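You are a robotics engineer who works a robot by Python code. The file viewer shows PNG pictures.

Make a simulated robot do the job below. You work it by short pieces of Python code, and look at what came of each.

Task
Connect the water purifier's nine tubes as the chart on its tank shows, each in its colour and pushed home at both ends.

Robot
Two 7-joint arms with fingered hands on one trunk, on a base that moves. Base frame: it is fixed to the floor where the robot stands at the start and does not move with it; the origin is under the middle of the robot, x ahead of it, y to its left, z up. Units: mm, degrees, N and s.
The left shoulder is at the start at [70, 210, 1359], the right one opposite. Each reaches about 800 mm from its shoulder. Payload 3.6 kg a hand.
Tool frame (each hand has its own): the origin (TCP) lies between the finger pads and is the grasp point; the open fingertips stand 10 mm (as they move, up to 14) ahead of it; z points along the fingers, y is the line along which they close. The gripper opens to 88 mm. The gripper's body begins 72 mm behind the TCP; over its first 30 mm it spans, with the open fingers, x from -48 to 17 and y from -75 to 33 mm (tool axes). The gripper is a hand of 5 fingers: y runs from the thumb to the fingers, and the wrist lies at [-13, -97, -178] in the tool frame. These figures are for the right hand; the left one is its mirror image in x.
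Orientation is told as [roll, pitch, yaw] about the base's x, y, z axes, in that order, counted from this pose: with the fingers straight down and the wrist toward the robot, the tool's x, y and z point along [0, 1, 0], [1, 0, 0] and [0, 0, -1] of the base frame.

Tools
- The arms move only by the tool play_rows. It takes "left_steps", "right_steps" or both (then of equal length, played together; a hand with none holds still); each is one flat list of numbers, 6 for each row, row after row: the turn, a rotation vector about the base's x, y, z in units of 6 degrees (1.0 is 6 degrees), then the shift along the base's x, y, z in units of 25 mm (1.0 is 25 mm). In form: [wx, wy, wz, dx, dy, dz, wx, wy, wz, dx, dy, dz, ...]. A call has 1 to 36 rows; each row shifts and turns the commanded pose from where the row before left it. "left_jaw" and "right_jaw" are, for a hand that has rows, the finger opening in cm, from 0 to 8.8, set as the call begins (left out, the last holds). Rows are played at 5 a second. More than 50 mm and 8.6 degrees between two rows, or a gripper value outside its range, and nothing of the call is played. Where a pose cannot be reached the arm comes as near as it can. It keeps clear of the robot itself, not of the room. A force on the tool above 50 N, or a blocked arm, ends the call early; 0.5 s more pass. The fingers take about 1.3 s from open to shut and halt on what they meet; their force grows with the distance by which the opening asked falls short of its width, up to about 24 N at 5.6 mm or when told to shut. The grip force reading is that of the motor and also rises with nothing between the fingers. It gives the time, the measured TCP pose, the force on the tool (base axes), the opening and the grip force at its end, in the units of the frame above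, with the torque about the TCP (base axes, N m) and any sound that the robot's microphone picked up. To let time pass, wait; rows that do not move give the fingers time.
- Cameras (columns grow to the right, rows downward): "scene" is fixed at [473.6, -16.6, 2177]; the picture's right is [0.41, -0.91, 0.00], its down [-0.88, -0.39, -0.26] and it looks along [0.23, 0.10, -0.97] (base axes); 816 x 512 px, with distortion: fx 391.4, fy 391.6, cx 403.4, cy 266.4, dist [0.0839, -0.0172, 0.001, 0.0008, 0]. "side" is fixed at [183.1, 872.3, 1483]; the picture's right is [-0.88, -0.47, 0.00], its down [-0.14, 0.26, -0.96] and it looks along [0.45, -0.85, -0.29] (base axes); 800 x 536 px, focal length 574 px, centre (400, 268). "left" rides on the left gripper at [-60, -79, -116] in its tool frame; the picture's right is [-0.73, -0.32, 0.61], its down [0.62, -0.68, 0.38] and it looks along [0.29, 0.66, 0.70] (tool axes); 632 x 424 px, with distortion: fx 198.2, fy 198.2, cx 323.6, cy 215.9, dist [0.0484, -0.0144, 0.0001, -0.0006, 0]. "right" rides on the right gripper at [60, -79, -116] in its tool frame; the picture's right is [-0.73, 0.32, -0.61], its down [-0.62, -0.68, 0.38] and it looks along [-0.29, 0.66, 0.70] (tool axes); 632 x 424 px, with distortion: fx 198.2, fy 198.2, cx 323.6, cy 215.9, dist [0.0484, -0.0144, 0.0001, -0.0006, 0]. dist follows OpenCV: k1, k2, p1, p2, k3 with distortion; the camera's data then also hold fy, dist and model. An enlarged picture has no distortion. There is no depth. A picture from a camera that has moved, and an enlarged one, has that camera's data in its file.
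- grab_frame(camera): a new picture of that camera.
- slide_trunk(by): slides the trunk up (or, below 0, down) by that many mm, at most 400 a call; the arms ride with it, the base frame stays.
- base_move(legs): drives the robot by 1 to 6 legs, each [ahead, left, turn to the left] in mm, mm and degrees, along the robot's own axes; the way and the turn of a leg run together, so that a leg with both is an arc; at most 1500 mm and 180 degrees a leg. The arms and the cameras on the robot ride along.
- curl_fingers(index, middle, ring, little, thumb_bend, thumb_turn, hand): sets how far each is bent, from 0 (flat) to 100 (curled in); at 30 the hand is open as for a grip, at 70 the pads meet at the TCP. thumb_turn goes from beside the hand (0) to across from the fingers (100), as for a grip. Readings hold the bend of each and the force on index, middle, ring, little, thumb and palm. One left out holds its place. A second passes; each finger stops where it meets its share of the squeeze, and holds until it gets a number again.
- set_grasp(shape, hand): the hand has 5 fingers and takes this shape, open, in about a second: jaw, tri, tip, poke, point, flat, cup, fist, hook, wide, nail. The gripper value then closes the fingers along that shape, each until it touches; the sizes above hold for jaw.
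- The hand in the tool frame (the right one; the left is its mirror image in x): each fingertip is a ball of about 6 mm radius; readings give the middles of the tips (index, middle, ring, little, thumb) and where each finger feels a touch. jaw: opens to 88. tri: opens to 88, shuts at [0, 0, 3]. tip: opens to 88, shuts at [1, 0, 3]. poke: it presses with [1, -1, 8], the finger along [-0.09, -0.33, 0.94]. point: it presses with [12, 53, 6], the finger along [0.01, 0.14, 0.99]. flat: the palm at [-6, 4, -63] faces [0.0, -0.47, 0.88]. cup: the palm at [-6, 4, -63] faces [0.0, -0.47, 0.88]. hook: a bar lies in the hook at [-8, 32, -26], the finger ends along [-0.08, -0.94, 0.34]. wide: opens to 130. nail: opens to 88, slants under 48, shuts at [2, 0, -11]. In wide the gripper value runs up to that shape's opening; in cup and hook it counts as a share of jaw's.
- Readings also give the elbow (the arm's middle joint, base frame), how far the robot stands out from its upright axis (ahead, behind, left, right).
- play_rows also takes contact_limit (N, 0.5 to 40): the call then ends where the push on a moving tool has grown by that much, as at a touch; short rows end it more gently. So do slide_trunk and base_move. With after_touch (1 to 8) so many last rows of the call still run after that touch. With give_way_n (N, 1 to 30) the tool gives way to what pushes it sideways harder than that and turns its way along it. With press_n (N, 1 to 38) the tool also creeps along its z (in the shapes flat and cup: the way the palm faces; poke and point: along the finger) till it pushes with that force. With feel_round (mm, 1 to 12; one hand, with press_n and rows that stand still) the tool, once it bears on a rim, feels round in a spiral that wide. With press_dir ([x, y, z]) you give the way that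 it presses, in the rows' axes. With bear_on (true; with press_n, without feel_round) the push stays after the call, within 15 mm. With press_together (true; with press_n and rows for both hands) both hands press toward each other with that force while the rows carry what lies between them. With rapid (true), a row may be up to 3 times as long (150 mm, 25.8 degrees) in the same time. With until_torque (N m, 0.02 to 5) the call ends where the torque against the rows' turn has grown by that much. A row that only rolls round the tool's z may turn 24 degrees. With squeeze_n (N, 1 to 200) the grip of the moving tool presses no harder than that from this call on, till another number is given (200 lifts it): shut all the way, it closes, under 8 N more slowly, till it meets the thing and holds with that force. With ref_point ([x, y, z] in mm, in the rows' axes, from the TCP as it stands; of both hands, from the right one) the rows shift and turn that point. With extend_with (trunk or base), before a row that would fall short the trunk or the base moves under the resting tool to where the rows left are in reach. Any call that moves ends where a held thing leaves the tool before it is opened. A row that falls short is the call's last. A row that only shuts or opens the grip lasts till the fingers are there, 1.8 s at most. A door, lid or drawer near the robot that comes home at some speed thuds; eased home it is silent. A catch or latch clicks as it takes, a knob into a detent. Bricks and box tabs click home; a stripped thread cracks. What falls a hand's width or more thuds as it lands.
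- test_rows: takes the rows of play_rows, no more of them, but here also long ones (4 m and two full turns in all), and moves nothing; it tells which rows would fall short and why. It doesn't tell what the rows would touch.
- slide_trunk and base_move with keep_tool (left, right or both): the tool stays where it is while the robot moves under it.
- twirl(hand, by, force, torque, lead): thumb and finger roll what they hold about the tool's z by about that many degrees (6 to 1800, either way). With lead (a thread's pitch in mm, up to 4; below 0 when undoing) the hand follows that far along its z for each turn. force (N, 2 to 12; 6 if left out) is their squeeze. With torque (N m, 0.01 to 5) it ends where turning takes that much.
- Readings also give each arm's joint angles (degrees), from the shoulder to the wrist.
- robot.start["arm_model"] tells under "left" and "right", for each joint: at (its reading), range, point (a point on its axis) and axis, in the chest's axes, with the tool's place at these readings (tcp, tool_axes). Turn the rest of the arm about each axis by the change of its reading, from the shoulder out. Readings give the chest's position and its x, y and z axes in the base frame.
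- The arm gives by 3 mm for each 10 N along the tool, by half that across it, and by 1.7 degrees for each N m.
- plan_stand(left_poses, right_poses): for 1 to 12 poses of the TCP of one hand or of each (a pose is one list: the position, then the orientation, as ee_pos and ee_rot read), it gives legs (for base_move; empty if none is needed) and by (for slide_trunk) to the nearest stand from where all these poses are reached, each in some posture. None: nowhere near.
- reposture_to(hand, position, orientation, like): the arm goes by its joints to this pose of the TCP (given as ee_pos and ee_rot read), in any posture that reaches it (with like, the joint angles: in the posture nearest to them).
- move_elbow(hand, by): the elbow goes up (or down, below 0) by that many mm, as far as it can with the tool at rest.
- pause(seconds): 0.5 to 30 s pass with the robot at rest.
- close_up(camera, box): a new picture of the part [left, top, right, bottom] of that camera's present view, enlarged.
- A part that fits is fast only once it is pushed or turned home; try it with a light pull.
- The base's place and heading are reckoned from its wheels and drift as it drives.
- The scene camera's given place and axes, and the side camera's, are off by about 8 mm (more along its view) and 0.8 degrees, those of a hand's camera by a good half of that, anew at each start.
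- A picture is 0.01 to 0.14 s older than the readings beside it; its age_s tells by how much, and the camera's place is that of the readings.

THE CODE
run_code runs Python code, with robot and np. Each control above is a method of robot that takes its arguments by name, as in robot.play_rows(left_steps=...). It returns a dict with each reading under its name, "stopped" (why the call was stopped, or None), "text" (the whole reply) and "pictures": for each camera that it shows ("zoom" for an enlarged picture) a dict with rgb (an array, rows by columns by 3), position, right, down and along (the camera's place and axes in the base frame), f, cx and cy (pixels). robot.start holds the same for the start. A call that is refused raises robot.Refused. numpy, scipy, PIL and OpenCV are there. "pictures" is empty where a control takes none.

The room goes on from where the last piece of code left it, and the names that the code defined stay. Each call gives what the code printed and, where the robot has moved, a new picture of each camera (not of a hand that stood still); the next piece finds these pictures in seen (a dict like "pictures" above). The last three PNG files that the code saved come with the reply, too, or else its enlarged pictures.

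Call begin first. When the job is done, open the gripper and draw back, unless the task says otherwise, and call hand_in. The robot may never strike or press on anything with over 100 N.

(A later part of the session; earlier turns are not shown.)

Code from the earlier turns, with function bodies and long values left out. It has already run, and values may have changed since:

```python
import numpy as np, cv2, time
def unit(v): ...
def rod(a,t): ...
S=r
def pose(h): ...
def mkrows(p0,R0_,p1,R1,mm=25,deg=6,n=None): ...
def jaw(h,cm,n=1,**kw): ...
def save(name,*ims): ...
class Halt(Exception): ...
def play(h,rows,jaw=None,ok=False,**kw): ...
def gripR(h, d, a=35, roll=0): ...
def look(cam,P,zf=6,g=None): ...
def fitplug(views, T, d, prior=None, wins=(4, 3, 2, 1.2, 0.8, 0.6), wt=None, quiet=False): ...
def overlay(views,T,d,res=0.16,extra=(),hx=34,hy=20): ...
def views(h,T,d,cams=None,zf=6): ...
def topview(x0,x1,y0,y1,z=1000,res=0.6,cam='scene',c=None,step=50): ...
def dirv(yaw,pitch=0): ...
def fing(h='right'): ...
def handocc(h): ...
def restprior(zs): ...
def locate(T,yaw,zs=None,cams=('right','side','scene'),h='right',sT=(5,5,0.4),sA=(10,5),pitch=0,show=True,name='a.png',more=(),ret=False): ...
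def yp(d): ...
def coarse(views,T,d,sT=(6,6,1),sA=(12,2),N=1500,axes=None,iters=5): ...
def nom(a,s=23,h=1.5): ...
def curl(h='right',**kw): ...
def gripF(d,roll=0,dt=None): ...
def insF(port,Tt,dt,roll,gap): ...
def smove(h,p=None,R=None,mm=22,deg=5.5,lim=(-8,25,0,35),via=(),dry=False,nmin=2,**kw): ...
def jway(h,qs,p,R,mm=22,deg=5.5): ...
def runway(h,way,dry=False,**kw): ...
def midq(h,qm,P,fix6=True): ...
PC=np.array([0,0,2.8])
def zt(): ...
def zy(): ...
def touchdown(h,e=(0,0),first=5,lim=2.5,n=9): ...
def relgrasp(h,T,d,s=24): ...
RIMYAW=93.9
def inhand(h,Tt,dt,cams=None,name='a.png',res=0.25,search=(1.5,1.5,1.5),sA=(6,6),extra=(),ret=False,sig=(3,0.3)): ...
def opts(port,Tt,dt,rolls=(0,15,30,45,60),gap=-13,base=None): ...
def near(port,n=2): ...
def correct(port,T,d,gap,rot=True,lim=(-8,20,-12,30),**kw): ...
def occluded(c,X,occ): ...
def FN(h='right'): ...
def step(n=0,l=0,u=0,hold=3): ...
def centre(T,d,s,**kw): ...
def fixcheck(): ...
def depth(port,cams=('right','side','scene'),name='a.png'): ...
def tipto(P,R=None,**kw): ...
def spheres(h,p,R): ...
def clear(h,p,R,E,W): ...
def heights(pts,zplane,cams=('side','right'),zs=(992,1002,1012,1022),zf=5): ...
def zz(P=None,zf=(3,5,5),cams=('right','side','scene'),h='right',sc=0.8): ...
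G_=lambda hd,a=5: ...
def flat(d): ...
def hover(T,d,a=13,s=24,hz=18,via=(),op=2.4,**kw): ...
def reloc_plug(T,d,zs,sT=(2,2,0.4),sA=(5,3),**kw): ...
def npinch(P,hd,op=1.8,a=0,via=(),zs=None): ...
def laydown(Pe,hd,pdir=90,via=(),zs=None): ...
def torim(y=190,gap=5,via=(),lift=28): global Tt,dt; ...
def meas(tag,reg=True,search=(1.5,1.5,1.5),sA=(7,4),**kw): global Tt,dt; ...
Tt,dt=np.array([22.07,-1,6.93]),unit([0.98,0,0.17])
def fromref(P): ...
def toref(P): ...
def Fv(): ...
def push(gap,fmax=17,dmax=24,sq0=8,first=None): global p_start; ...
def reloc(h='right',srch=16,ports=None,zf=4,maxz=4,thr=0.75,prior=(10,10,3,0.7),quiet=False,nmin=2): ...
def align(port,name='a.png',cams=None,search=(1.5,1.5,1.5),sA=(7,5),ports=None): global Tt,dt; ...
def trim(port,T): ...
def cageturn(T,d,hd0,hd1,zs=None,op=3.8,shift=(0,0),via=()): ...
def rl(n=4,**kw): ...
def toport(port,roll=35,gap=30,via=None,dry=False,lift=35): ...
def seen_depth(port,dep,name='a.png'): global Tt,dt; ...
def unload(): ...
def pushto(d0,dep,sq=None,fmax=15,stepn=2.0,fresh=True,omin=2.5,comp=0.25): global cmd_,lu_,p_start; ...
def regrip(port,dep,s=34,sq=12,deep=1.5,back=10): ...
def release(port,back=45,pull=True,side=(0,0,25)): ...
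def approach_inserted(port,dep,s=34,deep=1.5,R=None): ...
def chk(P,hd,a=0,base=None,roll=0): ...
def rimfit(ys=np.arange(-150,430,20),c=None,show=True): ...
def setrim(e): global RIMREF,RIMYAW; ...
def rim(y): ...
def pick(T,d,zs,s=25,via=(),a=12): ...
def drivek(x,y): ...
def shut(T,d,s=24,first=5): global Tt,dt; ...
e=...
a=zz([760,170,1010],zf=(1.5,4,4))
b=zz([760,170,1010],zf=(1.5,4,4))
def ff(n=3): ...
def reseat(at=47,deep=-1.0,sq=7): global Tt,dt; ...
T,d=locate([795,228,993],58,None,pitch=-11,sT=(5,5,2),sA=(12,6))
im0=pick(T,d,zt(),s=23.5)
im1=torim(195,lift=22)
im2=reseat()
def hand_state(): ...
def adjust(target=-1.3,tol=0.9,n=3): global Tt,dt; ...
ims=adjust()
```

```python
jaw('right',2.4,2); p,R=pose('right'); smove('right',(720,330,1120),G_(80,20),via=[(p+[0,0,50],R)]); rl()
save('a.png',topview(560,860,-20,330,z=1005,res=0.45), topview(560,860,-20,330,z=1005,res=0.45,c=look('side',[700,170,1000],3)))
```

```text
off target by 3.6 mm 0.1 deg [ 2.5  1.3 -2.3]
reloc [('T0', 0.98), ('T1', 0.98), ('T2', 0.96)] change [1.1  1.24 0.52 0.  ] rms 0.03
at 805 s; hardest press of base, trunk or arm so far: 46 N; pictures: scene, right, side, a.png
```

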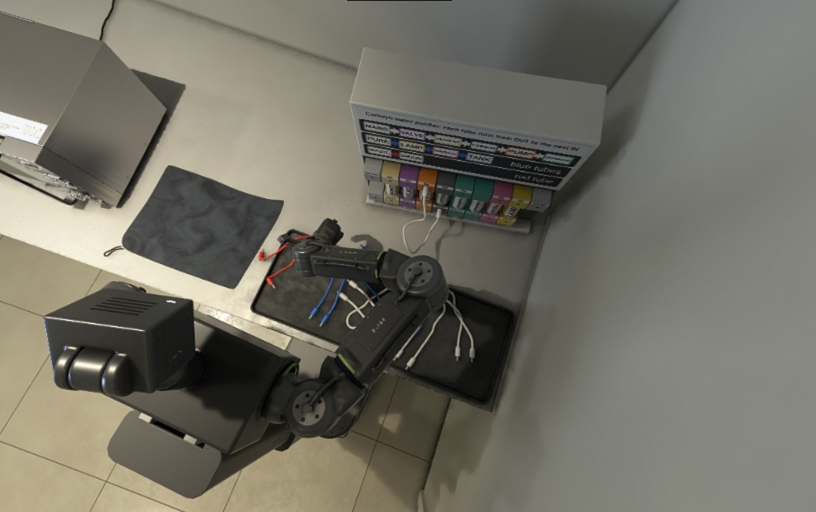

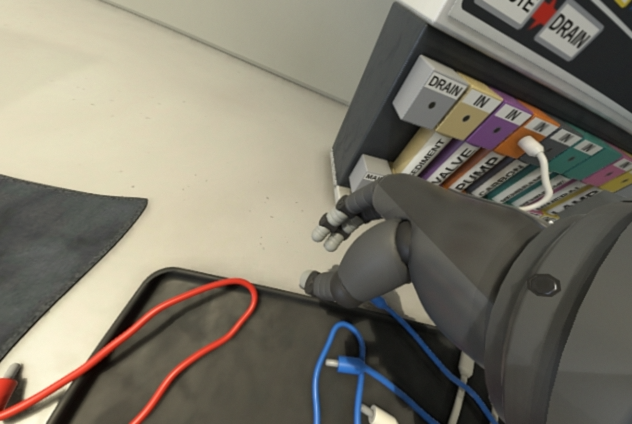

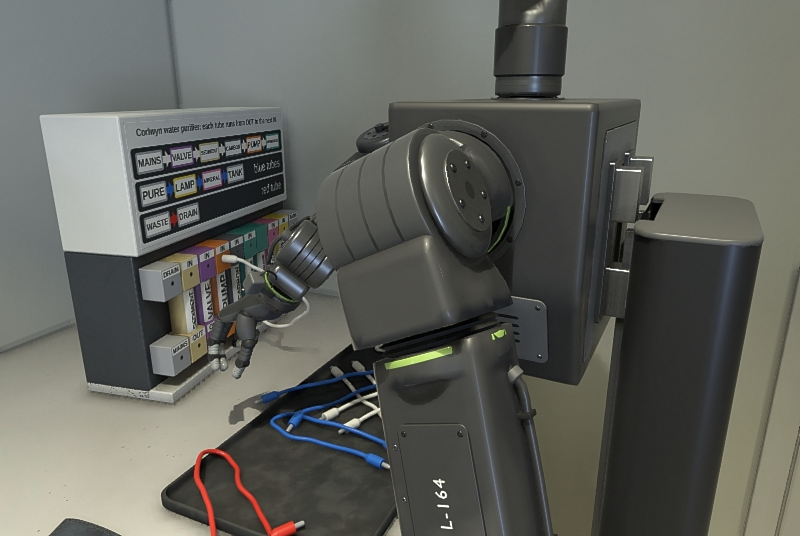

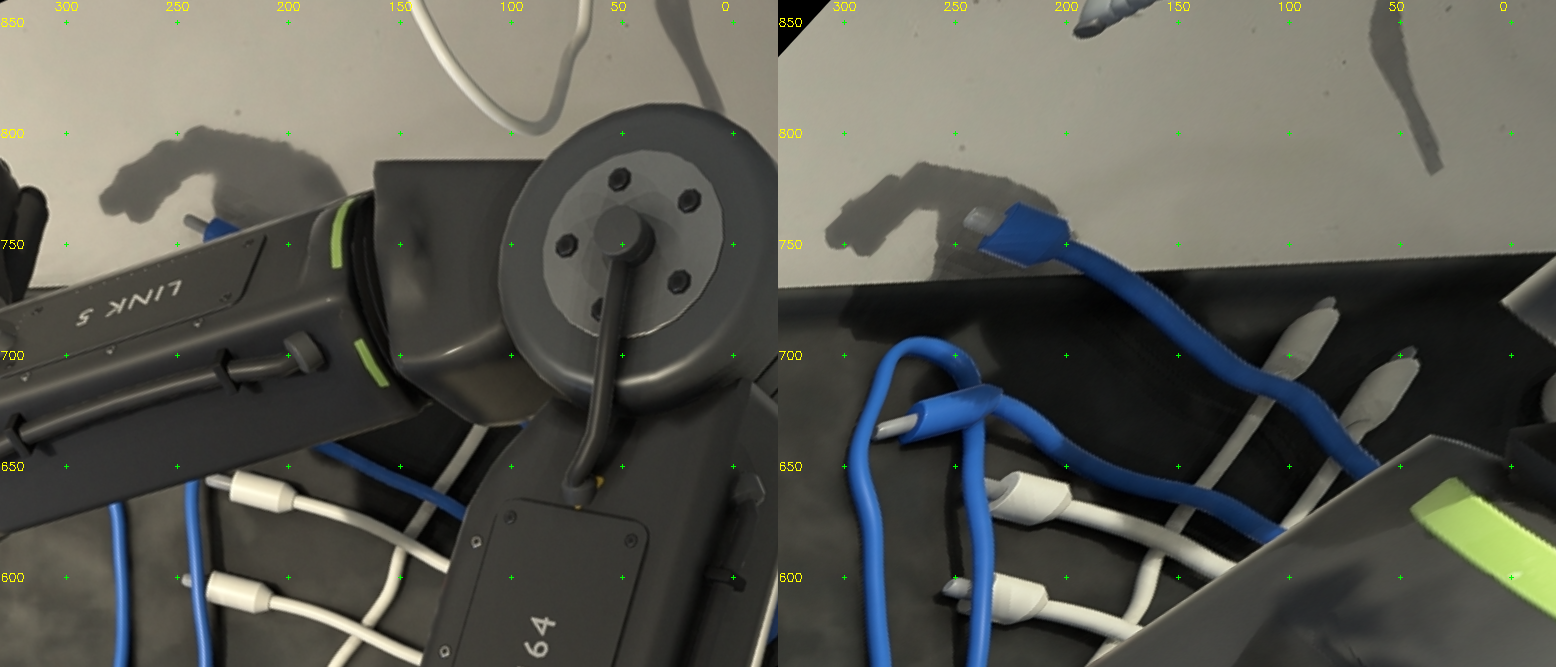

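```python
smove('right',(748,225,1070),G_(68,22)); rl()
T,d=locate([760,247,992],65,None,pitch=-20,sT=(4,4,2),sA=(10,6),name='b.png')
C=T-d*23; print(C,C-rim(C[1]),C[2]-zt())
R=gripR('right',flat(d),46+yp(d)[1],0); yv=R[:,1]
smove('right',C-R@PC+[0,0,16]+yv*3,R,jaw=2.0); rl(); T,d=reloc_plug(T,d,None,sT=(2,2,1.2),sA=(4,3),name=None); C=T-d*23
p,R=pose('right'); e=C+yv*4.5+[0,0,1.5]-(p+R@PC); print(e)
play('right',[[0,0,0,e[0]/25,e[1]/25,e[2]/125]]+[[0,0,0,0,0,e[2]/125]]*4,contact_limit=2.5,ok=True); rl(); T,d=reloc_plug(T,d,None,sT=(3,3,1.5),sA=(6,4))
p,R=pose('right'); Tt=R.T@(T-p); dt=R.T@d; print(hand_state(),relgrasp('right',T,d,23),S['right_wrist_force']); fing()
```

```text
reloc [('B0', 0.99), ('B1', 0.99), ('B2', 0.97), ('T2', 0.95)] change [ 0.92 -0.45  0.14  0.01] rms 0.02
fit T [765.81 239.96 994.49] d [ 0.55  0.71 -0.43] yaw 52.1 pitch -25.5 ['right 30/32/71', 'side 21/31/77', 'scene 0/0/57']
[ 753.06  223.59 1004.41] [20.85 -0.   -2.46] 15.638968585975249
reloc [('B0', 0.97), ('B1', 0.98), ('B2', 0.96), ('B3', 0.99)] change [-0.52 -1.85 -0.04  0.  ] rms 0.02
fit T [764.86 238.64 995.2 ] d [ 0.52  0.78 -0.36] yaw 56.2 pitch -20.8 ['right 35/38/73', 'side 15/24/77', 'scene 5/5/67']
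Traceback (most recent call last):
  File "code165", line 5, in <module>
    smove('right',C-R@PC+[0,0,16]+yv*3,R,jaw=2.0); rl(); T,d=reloc_plug(T,d,None,sT=(2,2,1.2),sA=(4,3),name=None); C=T-d*23
                                                             ~~~~~~~~~~^^^^^^^^^^^^^^^^^^^^^^^^^^^^^^^^^^^^^^^^^^
  File "code104", line 7, in reloc_plug
    return locate(T,y_,zs,sT=sT,sA=sA,pitch=p_,**kw)
  File "code53", line 19, in locate
    if show: save(name,overlay(v,T,d,res=0.3,hx=45,hy=30))
             ~~~~^^^^^^^^^^^^^^^^^^^^^^^^^^^^^^^^^^^^^^^^^
  File "code7", line 39, in save
    Image.fromarray(np.hstack([np.pad(i,((0,H-i.shape[0]),(0,0),(0,0))) for i in ims])).save(name)
    ~~~~~~~~~~~~~~~~~~~~~~~~~~~~~~~~~~~~~~~~~~~~~~~~~~~~~~~~~~~~~~~~~~~~~~~~~~~~~~~~~~~~~~~~^^^^^^
ValueError: unknown file extension:
at 810 s; hardest press of base, trunk or arm so far: 46 N; pictures: scene, right, side, b.png
```

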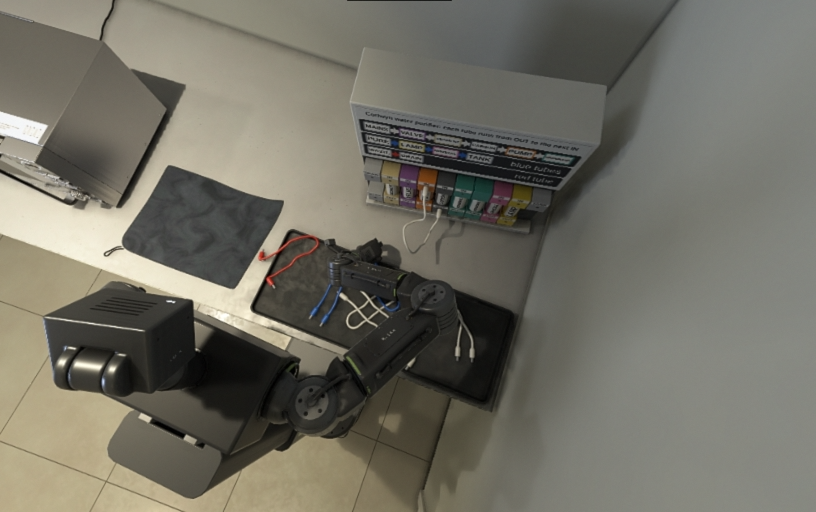

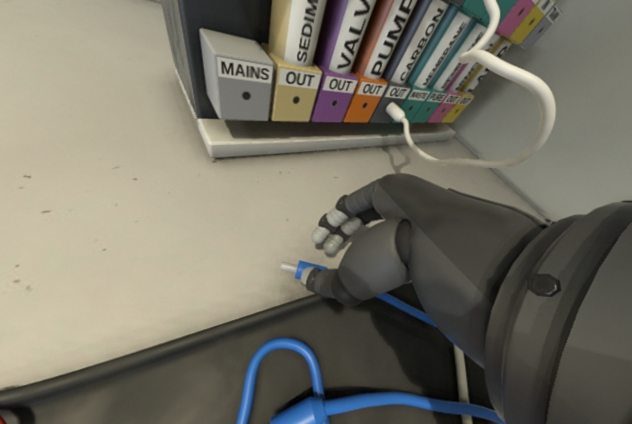

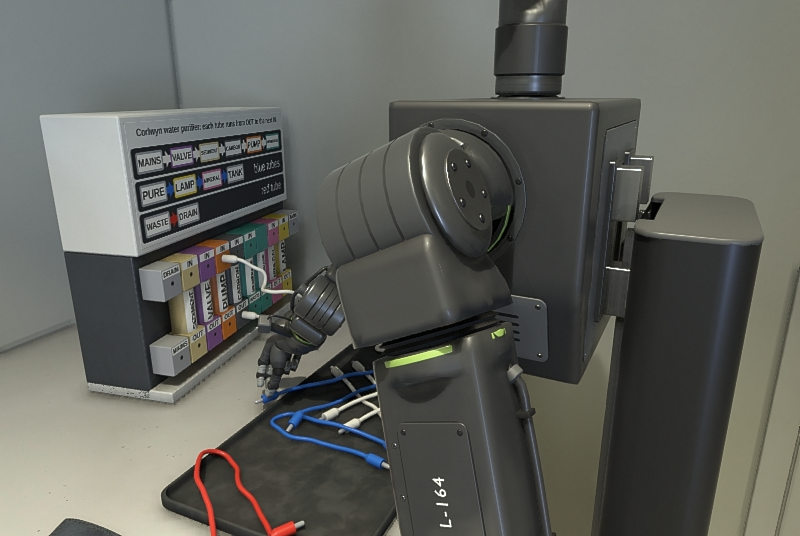

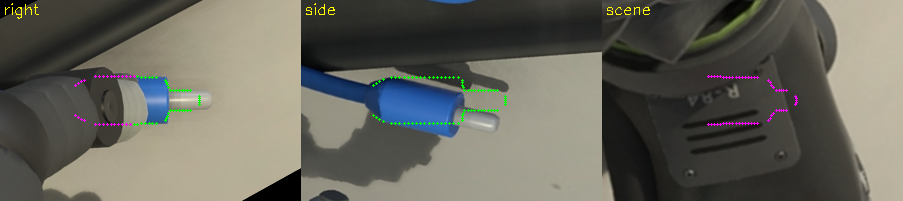

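```python
def locate(T,yaw,zs=None,cams=('right','side','scene'),h='right',sT=(5,5,0.4),sA=(10,5),pitch=0,show=True,name='a.png',more=(),ret=False,N=1500,tries=1):
    T=np.array(T,float); d=dirv(yaw,pitch); v=list(more)+views(h,T,d,cams)
    if sT is not None: T,d=coarse(v,T,d,sT,sA,N=N)
    T,d=fitplug(v,T,d,None if zs is None else restprior(zs),wins=(2,1.2,0.8,0.6))
    if show and name: save(name,overlay(v,T,d,res=0.3,hx=45,hy=30))
    return (T,d,v) if ret else (T,d)
T,d,v=locate([760,243,1000],62,None,pitch=-10,sT=(4,4,4),sA=(10,10),N=6000,ret=True)
save('b.png',v[0][0]['rgb'],v[1][0]['rgb'])
```

```text
fit T [ 761.89  243.56 1006.49] d [ 0.46  0.89 -0.07] yaw 62.7 pitch -4.2 ['right 46/48/77', 'side 52/62/77', 'scene 7/8/73']
at 810 s; hardest press of base, trunk or arm so far: 46 N; pictures: a.png, b.png
```

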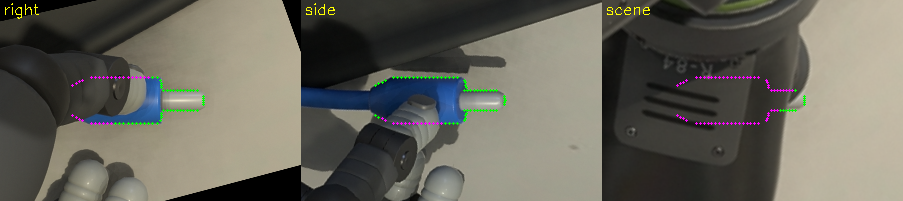

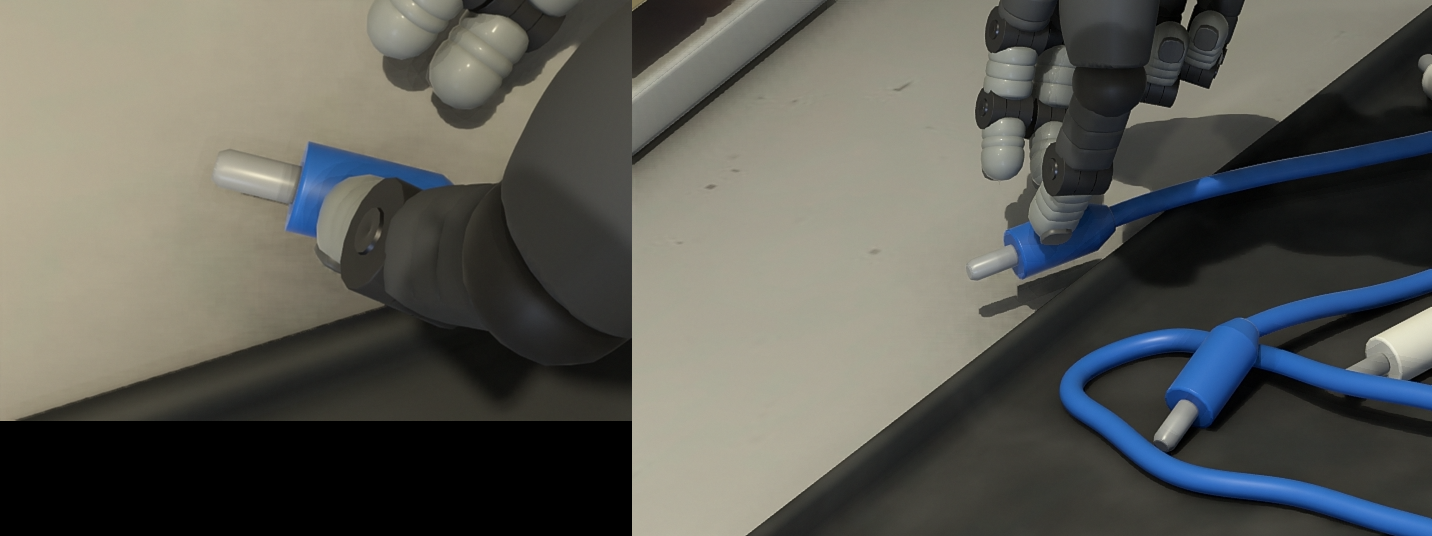

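```python
def around(T,d,at,s=23,deep=-1.2,yoff=0,op=1.9,n=2,roll=0):
    global Tt,dt
    R=gripR('right',flat(d),at,roll); yv=R[:,1]; uu=unit(np.cross(yv,d)); uu*=np.sign(uu[2]); tgt=lambda T,d: T-d*s+yv*yoff-uu*deep
    smove('right',tgt(T,d)-R@PC+[0,0,17],R,jaw=op)
    for k in range(n):
        p,R=pose('right'); e=tgt(T,d)-(p+R@PC)
        if k==0: play('right',[[0,0,0,e[0]/25,e[1]/25,e[2]/125]]+[[0,0,0,0,0,e[2]/125]]*4,contact_limit=2.5,ok=True)
        elif np.linalg.norm(e)>0.8: play('right',[[0,0,0,*(e/25)]]+[[0]*6])
        else: break
        rl(quiet=True); T,d=reloc_plug(T,d,None,sT=(2.5,2.5,2),sA=(5,5),N=3000,name='b.png')
        p,R=pose('right'); Tt=R.T@(T-p); dt=R.T@d; print('  s,deep,a',np.round(hand_state(),1),'rel',relgrasp('right',T,d,s),S['right_wrist_force'],ff())
    return T,d
T,d=around(T,d,37,yoff=3); save('c.png',*zz(zf=(3,6,6)))
```

```text
fit T [ 764.94  241.34 1002.08] d [ 0.51  0.85 -0.15] yaw 59.0 pitch -8.9 ['right 46/47/73', 'side 51/55/77', 'scene 45/47/71']
  s,deep,a [23.2 -4.2 46. ] rel [-2.55 -0.55  2.85] [0.5, 0.0, 0.8] I 0.0 M 0.1 T 1.1 o 19.7
fit T [767.71 241.71 998.33] d [ 0.54  0.81 -0.21] yaw 56.4 pitch -12.1 ['right 42/43/71', 'side 53/55/77', 'scene 47/50/69']
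  s,deep,a [26.  -3.1 49.2] rel [-0.19 -1.98  4.5 ] [1.9, 1.0, 3.3] I 0.1 M 0.0 T 2.7 o 17.5
at 814 s; hardest press of base, trunk or arm so far: 46 N; pictures: scene, right, side, b.png, c.png
```

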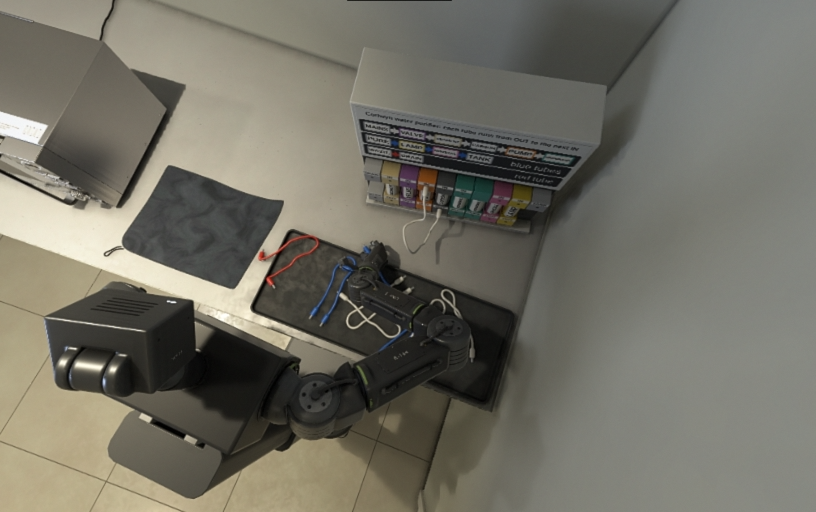

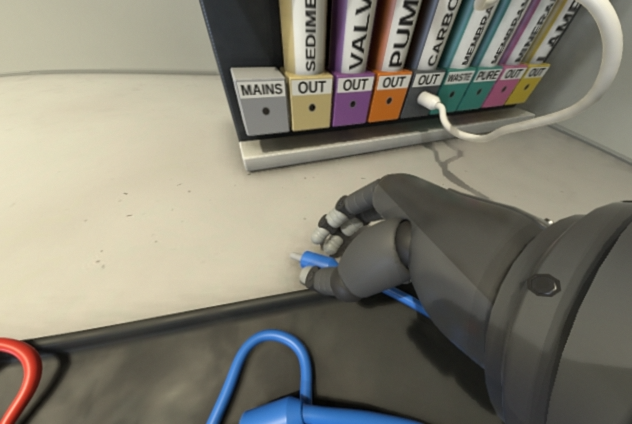

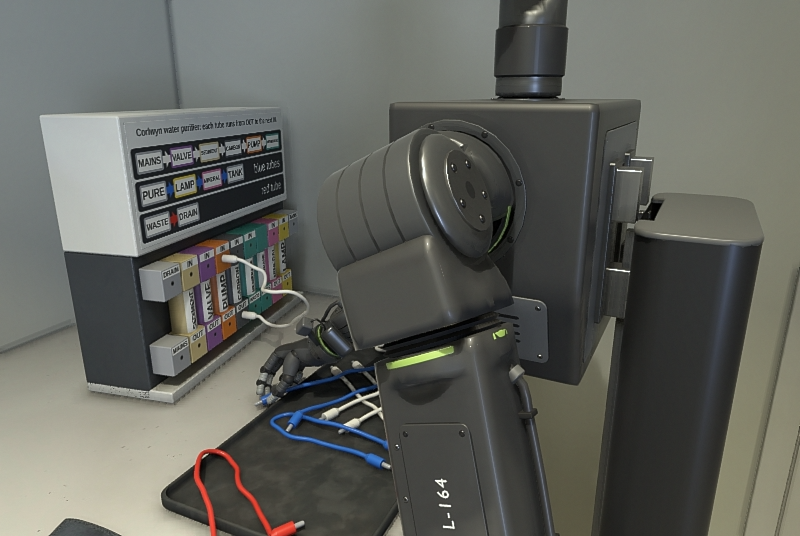

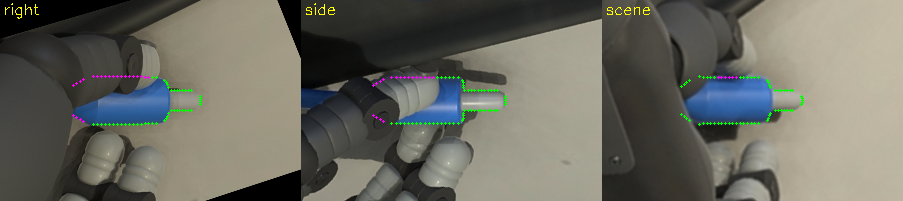

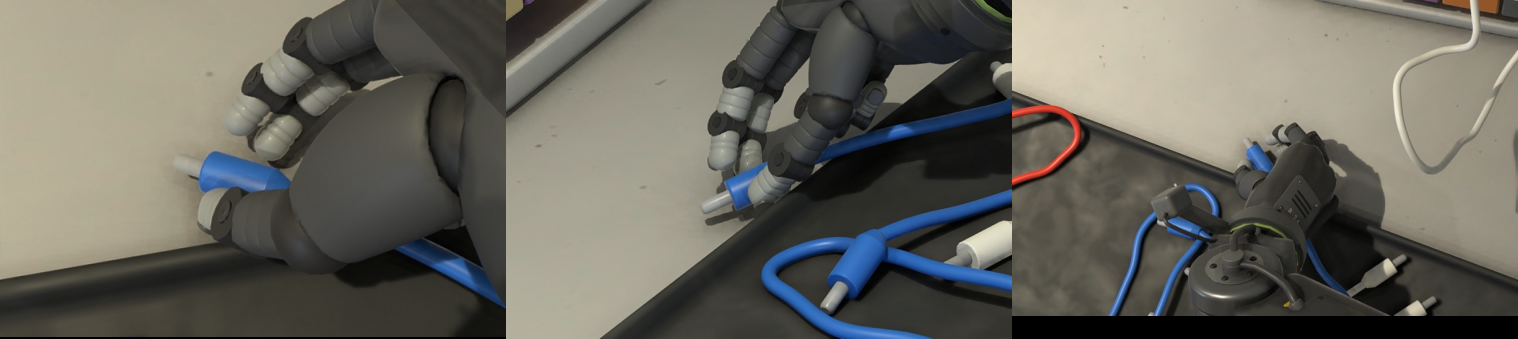

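```python
p,R=pose('right'); e=R[:,1]*1.5+flat(d)*2+[0,0,-2.0]
play('right',[[0,0,0,*(e/25)]]+[[0]*6]*4,0,squeeze_n=6); p,R=pose('right'); Tt=R.T@(T-p); dt=R.T@d
im=meas('shut',search=(2,2,2),sA=(6,5)); print(hand_state(),ff(),S['right_wrist_force']); save('a.png',im)
```

```text
reloc [('B0', 0.99), ('B1', 0.98), ('B2', 0.97), ('B3', 0.99)] change [-1.23  0.63 -0.31 -0.04] rms 0.05
shut t 815.3 grip 3.8 [1.2, 3.9, 0.1, 0.0, 4.8, 0.0]
fit T [770.85 239.64 991.1 ] d [ 0.52  0.79 -0.32] yaw 56.6 pitch -18.4 ['right 20/21/69', 'side 45/53/77', 'scene 12/14/67']
  in hand: tip [ 7.83  2.66 25.94] a 55.5 skew 6.0 s 23.7 y 0.2 deep -6.6
(np.float64(23.658526492834877), np.float64(-6.346761863390425), np.float64(55.52757180759906)) I 1.2 M 3.9 T 4.8 o 3.9 [0.0, 0.1, 0.1]
at 815 s; hardest press of base, trunk or arm so far: 46 N; pictures: scene, right, side, a.png
```

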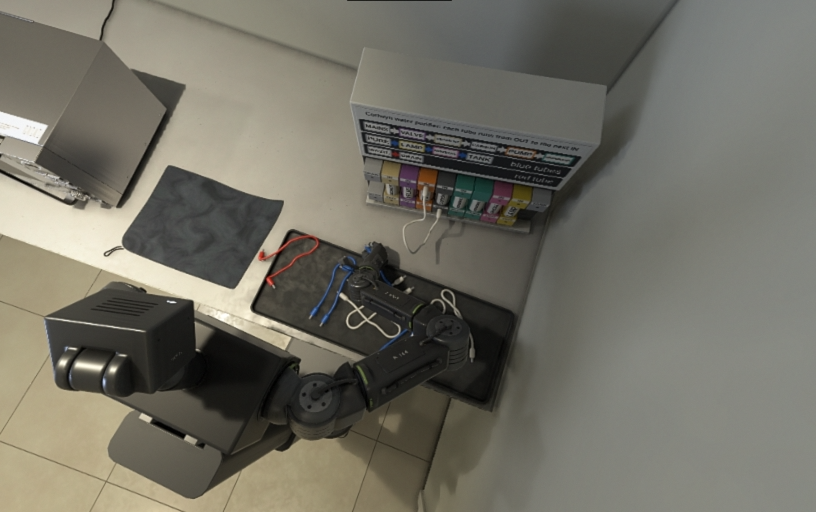

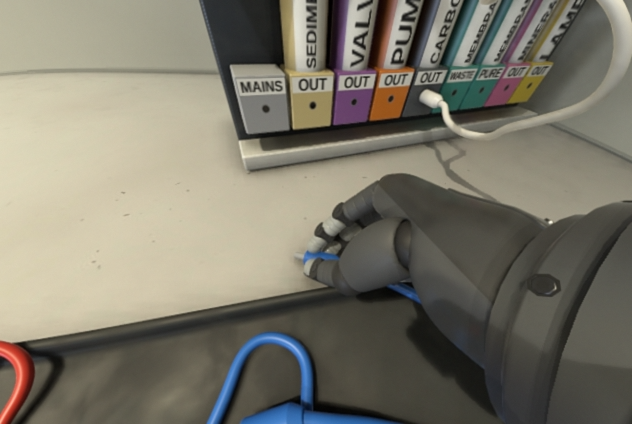

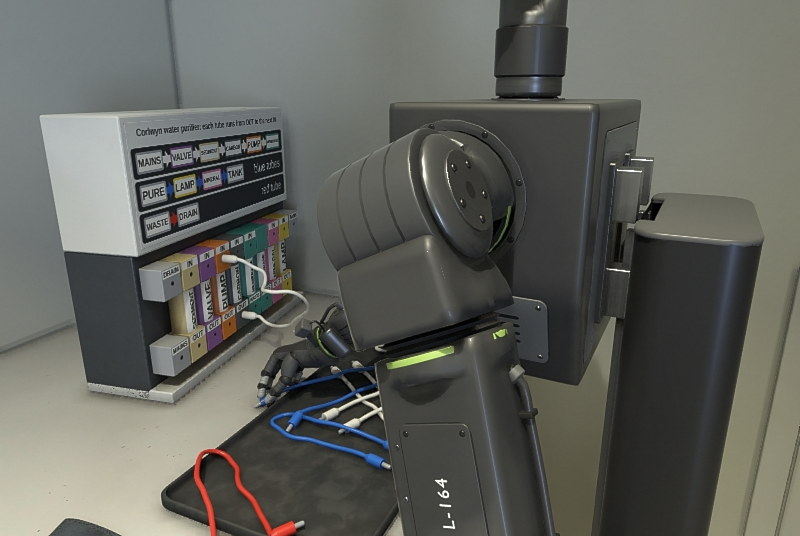

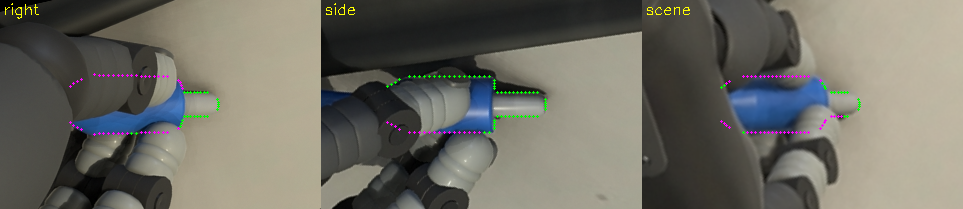

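```python
p,R=pose('right'); C=p+R@(Tt-dt*24)
Rn=gripR('right',dirv(60),14,-2); pn=np.array([790,212,zt()+10])-Rn@PC
try: smove('right',pn,Rn,mm=14)
except Halt as e: print(e)
jaw('right',2.4,3); p,R=pose('right'); smove('right',p+[0,0,20],Rn); rl()
Tg=pn+Rn@PC+dirv(60)*24; T,d=locate([Tg[0],Tg[1],zt()+5],60,None,pitch=-9,sT=(5,5,2.5),sA=(12,8),N=6000); print(relgrasp('right',T,d))
```

```text
off target by 7.3 mm 0.4 deg [-4.08 -0.16  6.02]
  off target by 6.9 mm 0.2 deg [ 2.3 -0.1 -6.5]
reloc [('B0', 0.97), ('B1', 0.98), ('B2', 0.97), ('B3', 0.99)] change [ 0.44 -2.8   0.4  -0.01] rms 0.02
fit T [797.37 226.82 993.12] d [ 0.53  0.82 -0.19] yaw 57.1 pitch -11.0 ['right 36/44/77', 'side 63/63/77', 'scene 0/0/71']
[-10.98  -2.39  17.65]
at 822 s; hardest press of base, trunk or arm so far: 46 N; pictures: scene, right, side, a.png
```

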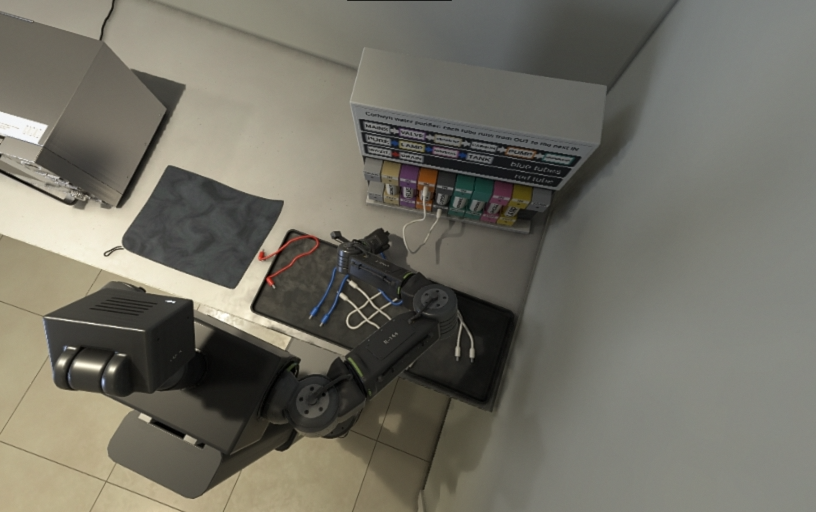

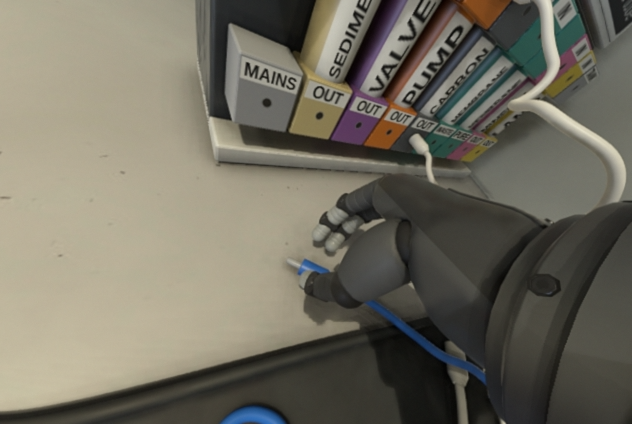

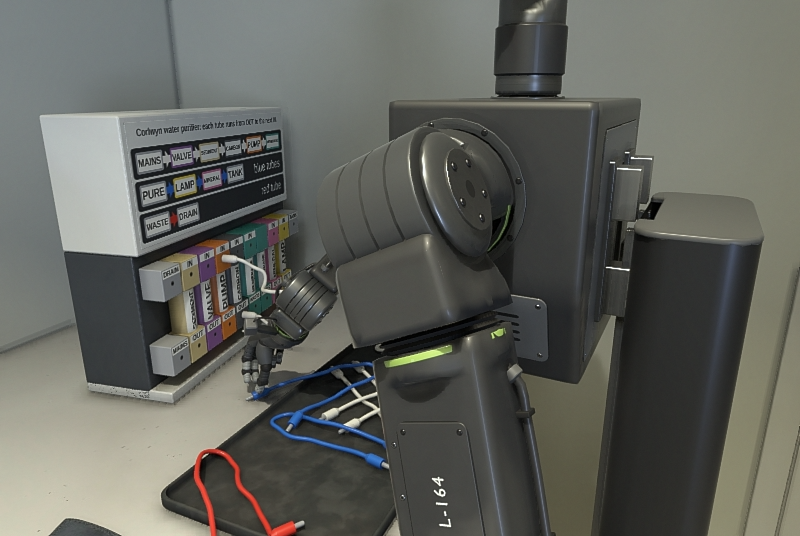

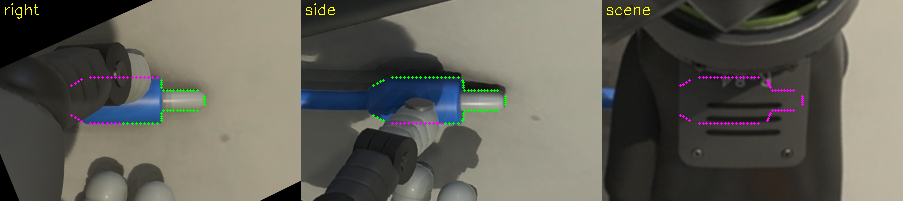

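```python
def squeeze(n,tries=4):
    for k in range(tries):
        play('right',[[0]*6]*2,0,squeeze_n=n)
        if S['right_grasp_force']>n-1.2: break
def reseat(at=47,target=-1.2,sq=9.5):
    global Tt,dt
    dr=dirv(RIMYAW); p,R=pose('right'); C=p+R@(Tt-dt*24); e=rim(C[1])-C
    if -e[2]-7>0.8: touchdown('right',[e[0],0],first=max(0.5,-e[2]-7-3),lim=1.6,n=7)
    p,R=pose('right'); C=p+R@(Tt-dt*24); print('  on rim',C-rim(C[1]),S['right_wrist_force'])
    T0=p+R@Tt; da=at-np.degrees(np.arcsin(R[2,0])); Rn=rod(unit(np.cross(dr,[0,0,1.])),np.radians(da))@R; Cn=p+R@(Tt-dt*22.5); pn=Cn+[0,0,1.5]-Rn@PC
    play('right',mkrows(p,R,pn,Rn,n=8),0,squeeze_n=4); p,R=pose('right'); Tt=R.T@(T0-p); dt=R.T@dr
    for k in range(3):
        im=meas('turned',search=(2,2,1.5),sA=(8,4)); s_,dp,a_=hand_state(); p,R=pose('right'); C=p+R@(Tt-dt*24); h=C[2]-rim(C[1])[2]-7
        print('  deep %.1f above rim %.1f'%(dp,h),S['right_wrist_force'],ff())
        if dp>target-0.7 or k==2: break
        dz=max(0,h)+min(2.5,target-dp); T0=p+R@Tt; play('right',[[0,0,0,0,0,-dz/25]]+[[0]*6]*2,0,squeeze_n=3); Tt=Tt+R.T@np.array([0,0,min(2.5,target-dp)])
    play('right',[[0,0,0,0,0,0.12]],0,squeeze_n=sq); squeeze(sq); im2=meas('reseat',search=(1.5,1.5,1.5),sA=(6,4)); print(' ',np.round(hand_state(),1),ff()); return np.vstack([im,im2])
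im0=pick(T,d,zt(),s=23.5); im1=torim(195,lift=22); im2=reseat(); save('a.png',np.vstack([im1,im2]))
```

```text
reloc [('B0', 0.98), ('B1', 0.98), ('B2', 0.96), ('B3', 0.99)] change [ 0.9   0.65  0.35 -0.02] rms 0.02
fit T [798.21 227.71 993.61] d [ 0.53  0.83 -0.19] yaw 57.2 pitch -10.8 ['right 47/57/77', 'side 61/64/77', 'scene 0/0/71']
  rel [-3.17  0.35 16.44]
  >> stopped in row 8 (right hand): the force on the tool changed by as much as was asked; the commanded pose now lies on the row's line, as far along as the tool got
  rel at touch [ 1.79 -0.41  0.39] PCz-Cz 0.0
  tips [[6.0, 13.4, 2.7], [-6.4, 12.5, 1.3], [-0.1, -10.0, 0.1]] touch [[7.0, 9.1, 2.9], [-10.7, 9.3, 6.2], [-0.2, -4.8, 0.8]] f [1.9, 6.0, 0.0, 0.0, 3.4, 0.0] open 16.2 grip 6.0 t 827.4
reloc [('B0', 0.97), ('B1', 0.97), ('B2', 0.96), ('B3', 0.99)] change [-1.19 -0.46  0.01 -0.02] rms 0.03
shut t 827.4 grip 6.0 [1.9, 6.0, 0.0, 0.0, 3.4, 0.0]
fit T [800.48 224.23 993.62] d [ 0.55  0.82 -0.19] yaw 56.2 pitch -10.9 ['right 37/40/77', 'side 40/44/77', 'scene 0/0/71']
  in hand: tip [21.06  3.09 10.67] a 22.9 skew 0.8 s 22.5 y 2.8 deep 0.9
reloc [('B0', 0.98), ('B1', 0.98), ('B2', 0.95), ('B3', 0.99)] change [0.53 1.16 0.33 0.04] rms 0.04
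rim t 830.1 grip 4.1 [1.7, 1.7, 0.0, 0.0, 3.1, 0.1]
fit T [ 729.82  220.28 1019.09] d [-0.04  1.    0.07] yaw 92.4 pitch 4.1 ['right 35/35/77', 'side 54/61/69', 'scene 32/32/75']
  in hand: tip [23.47  2.64 10.13] a 18.8 skew 0.9 s 24.6 y 2.2 deep 0.6
  centre-rim [-1.6  0.   9.7] yaw,pitch (92.44371044070502, 4.140519326629576)
  >> stopped in row 5 (right hand): the force on the tool changed by as much as was asked; the commanded pose now lies on the row's line, as far along as the tool got
  on rim [0.19 0.   7.7 ] [-0.3, 0.1, 0.5]
reloc [('B1', 0.98), ('B2', 0.95), ('B0', 0.98), ('B3', 0.99)] change [ 1.01 -0.92 -0.97 -0.02] rms 0.05
turned t 833.8 grip 2.9 [1.4, 1.0, 0.1, 0.0, 2.4, 0.1]
fit T [ 735.36  220.22 1022.81] d [0.01 0.97 0.23] yaw 89.5 pitch 13.6 ['right 41/44/75', 'side 48/55/69', 'scene 53/57/77']
  in hand: tip [20.34  4.6  13.68] a 33.3 skew 3.8 s 23.2 y 3.0 deep 2.1
  deep 1.8 above rim 3.5 [0.9, 0.1, 0.2] I 1.4 M 1.0 T 2.4 o 12.3
reloc [('B1', 0.98), ('B2', 0.96), ('B0', 0.98), ('B3', 0.98)] change [-1.98  1.39  0.15  0.05] rms 0.07
reseat t 836.6 grip 6.9 [2.9, 2.1, 0.1, 0.0, 5.2, 0.0]
fit T [ 732.59  221.26 1025.33] d [-0.03  0.97  0.24] yaw 91.9 pitch 13.8 ['right 41/41/75', 'side 54/58/69', 'scene 42/51/77']
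  in hand: tip [20.35  2.09 16.28] a 33.3 skew 1.6 s 24.5 y 1.4 deep -0.1
  [24.5 -0.3 33.3] I 2.9 M 2.1 T 5.2 o 11.6
at 837 s; hardest press of base, trunk or arm so far: 46 N; pictures: scene, right, side, b.png, a.png
```

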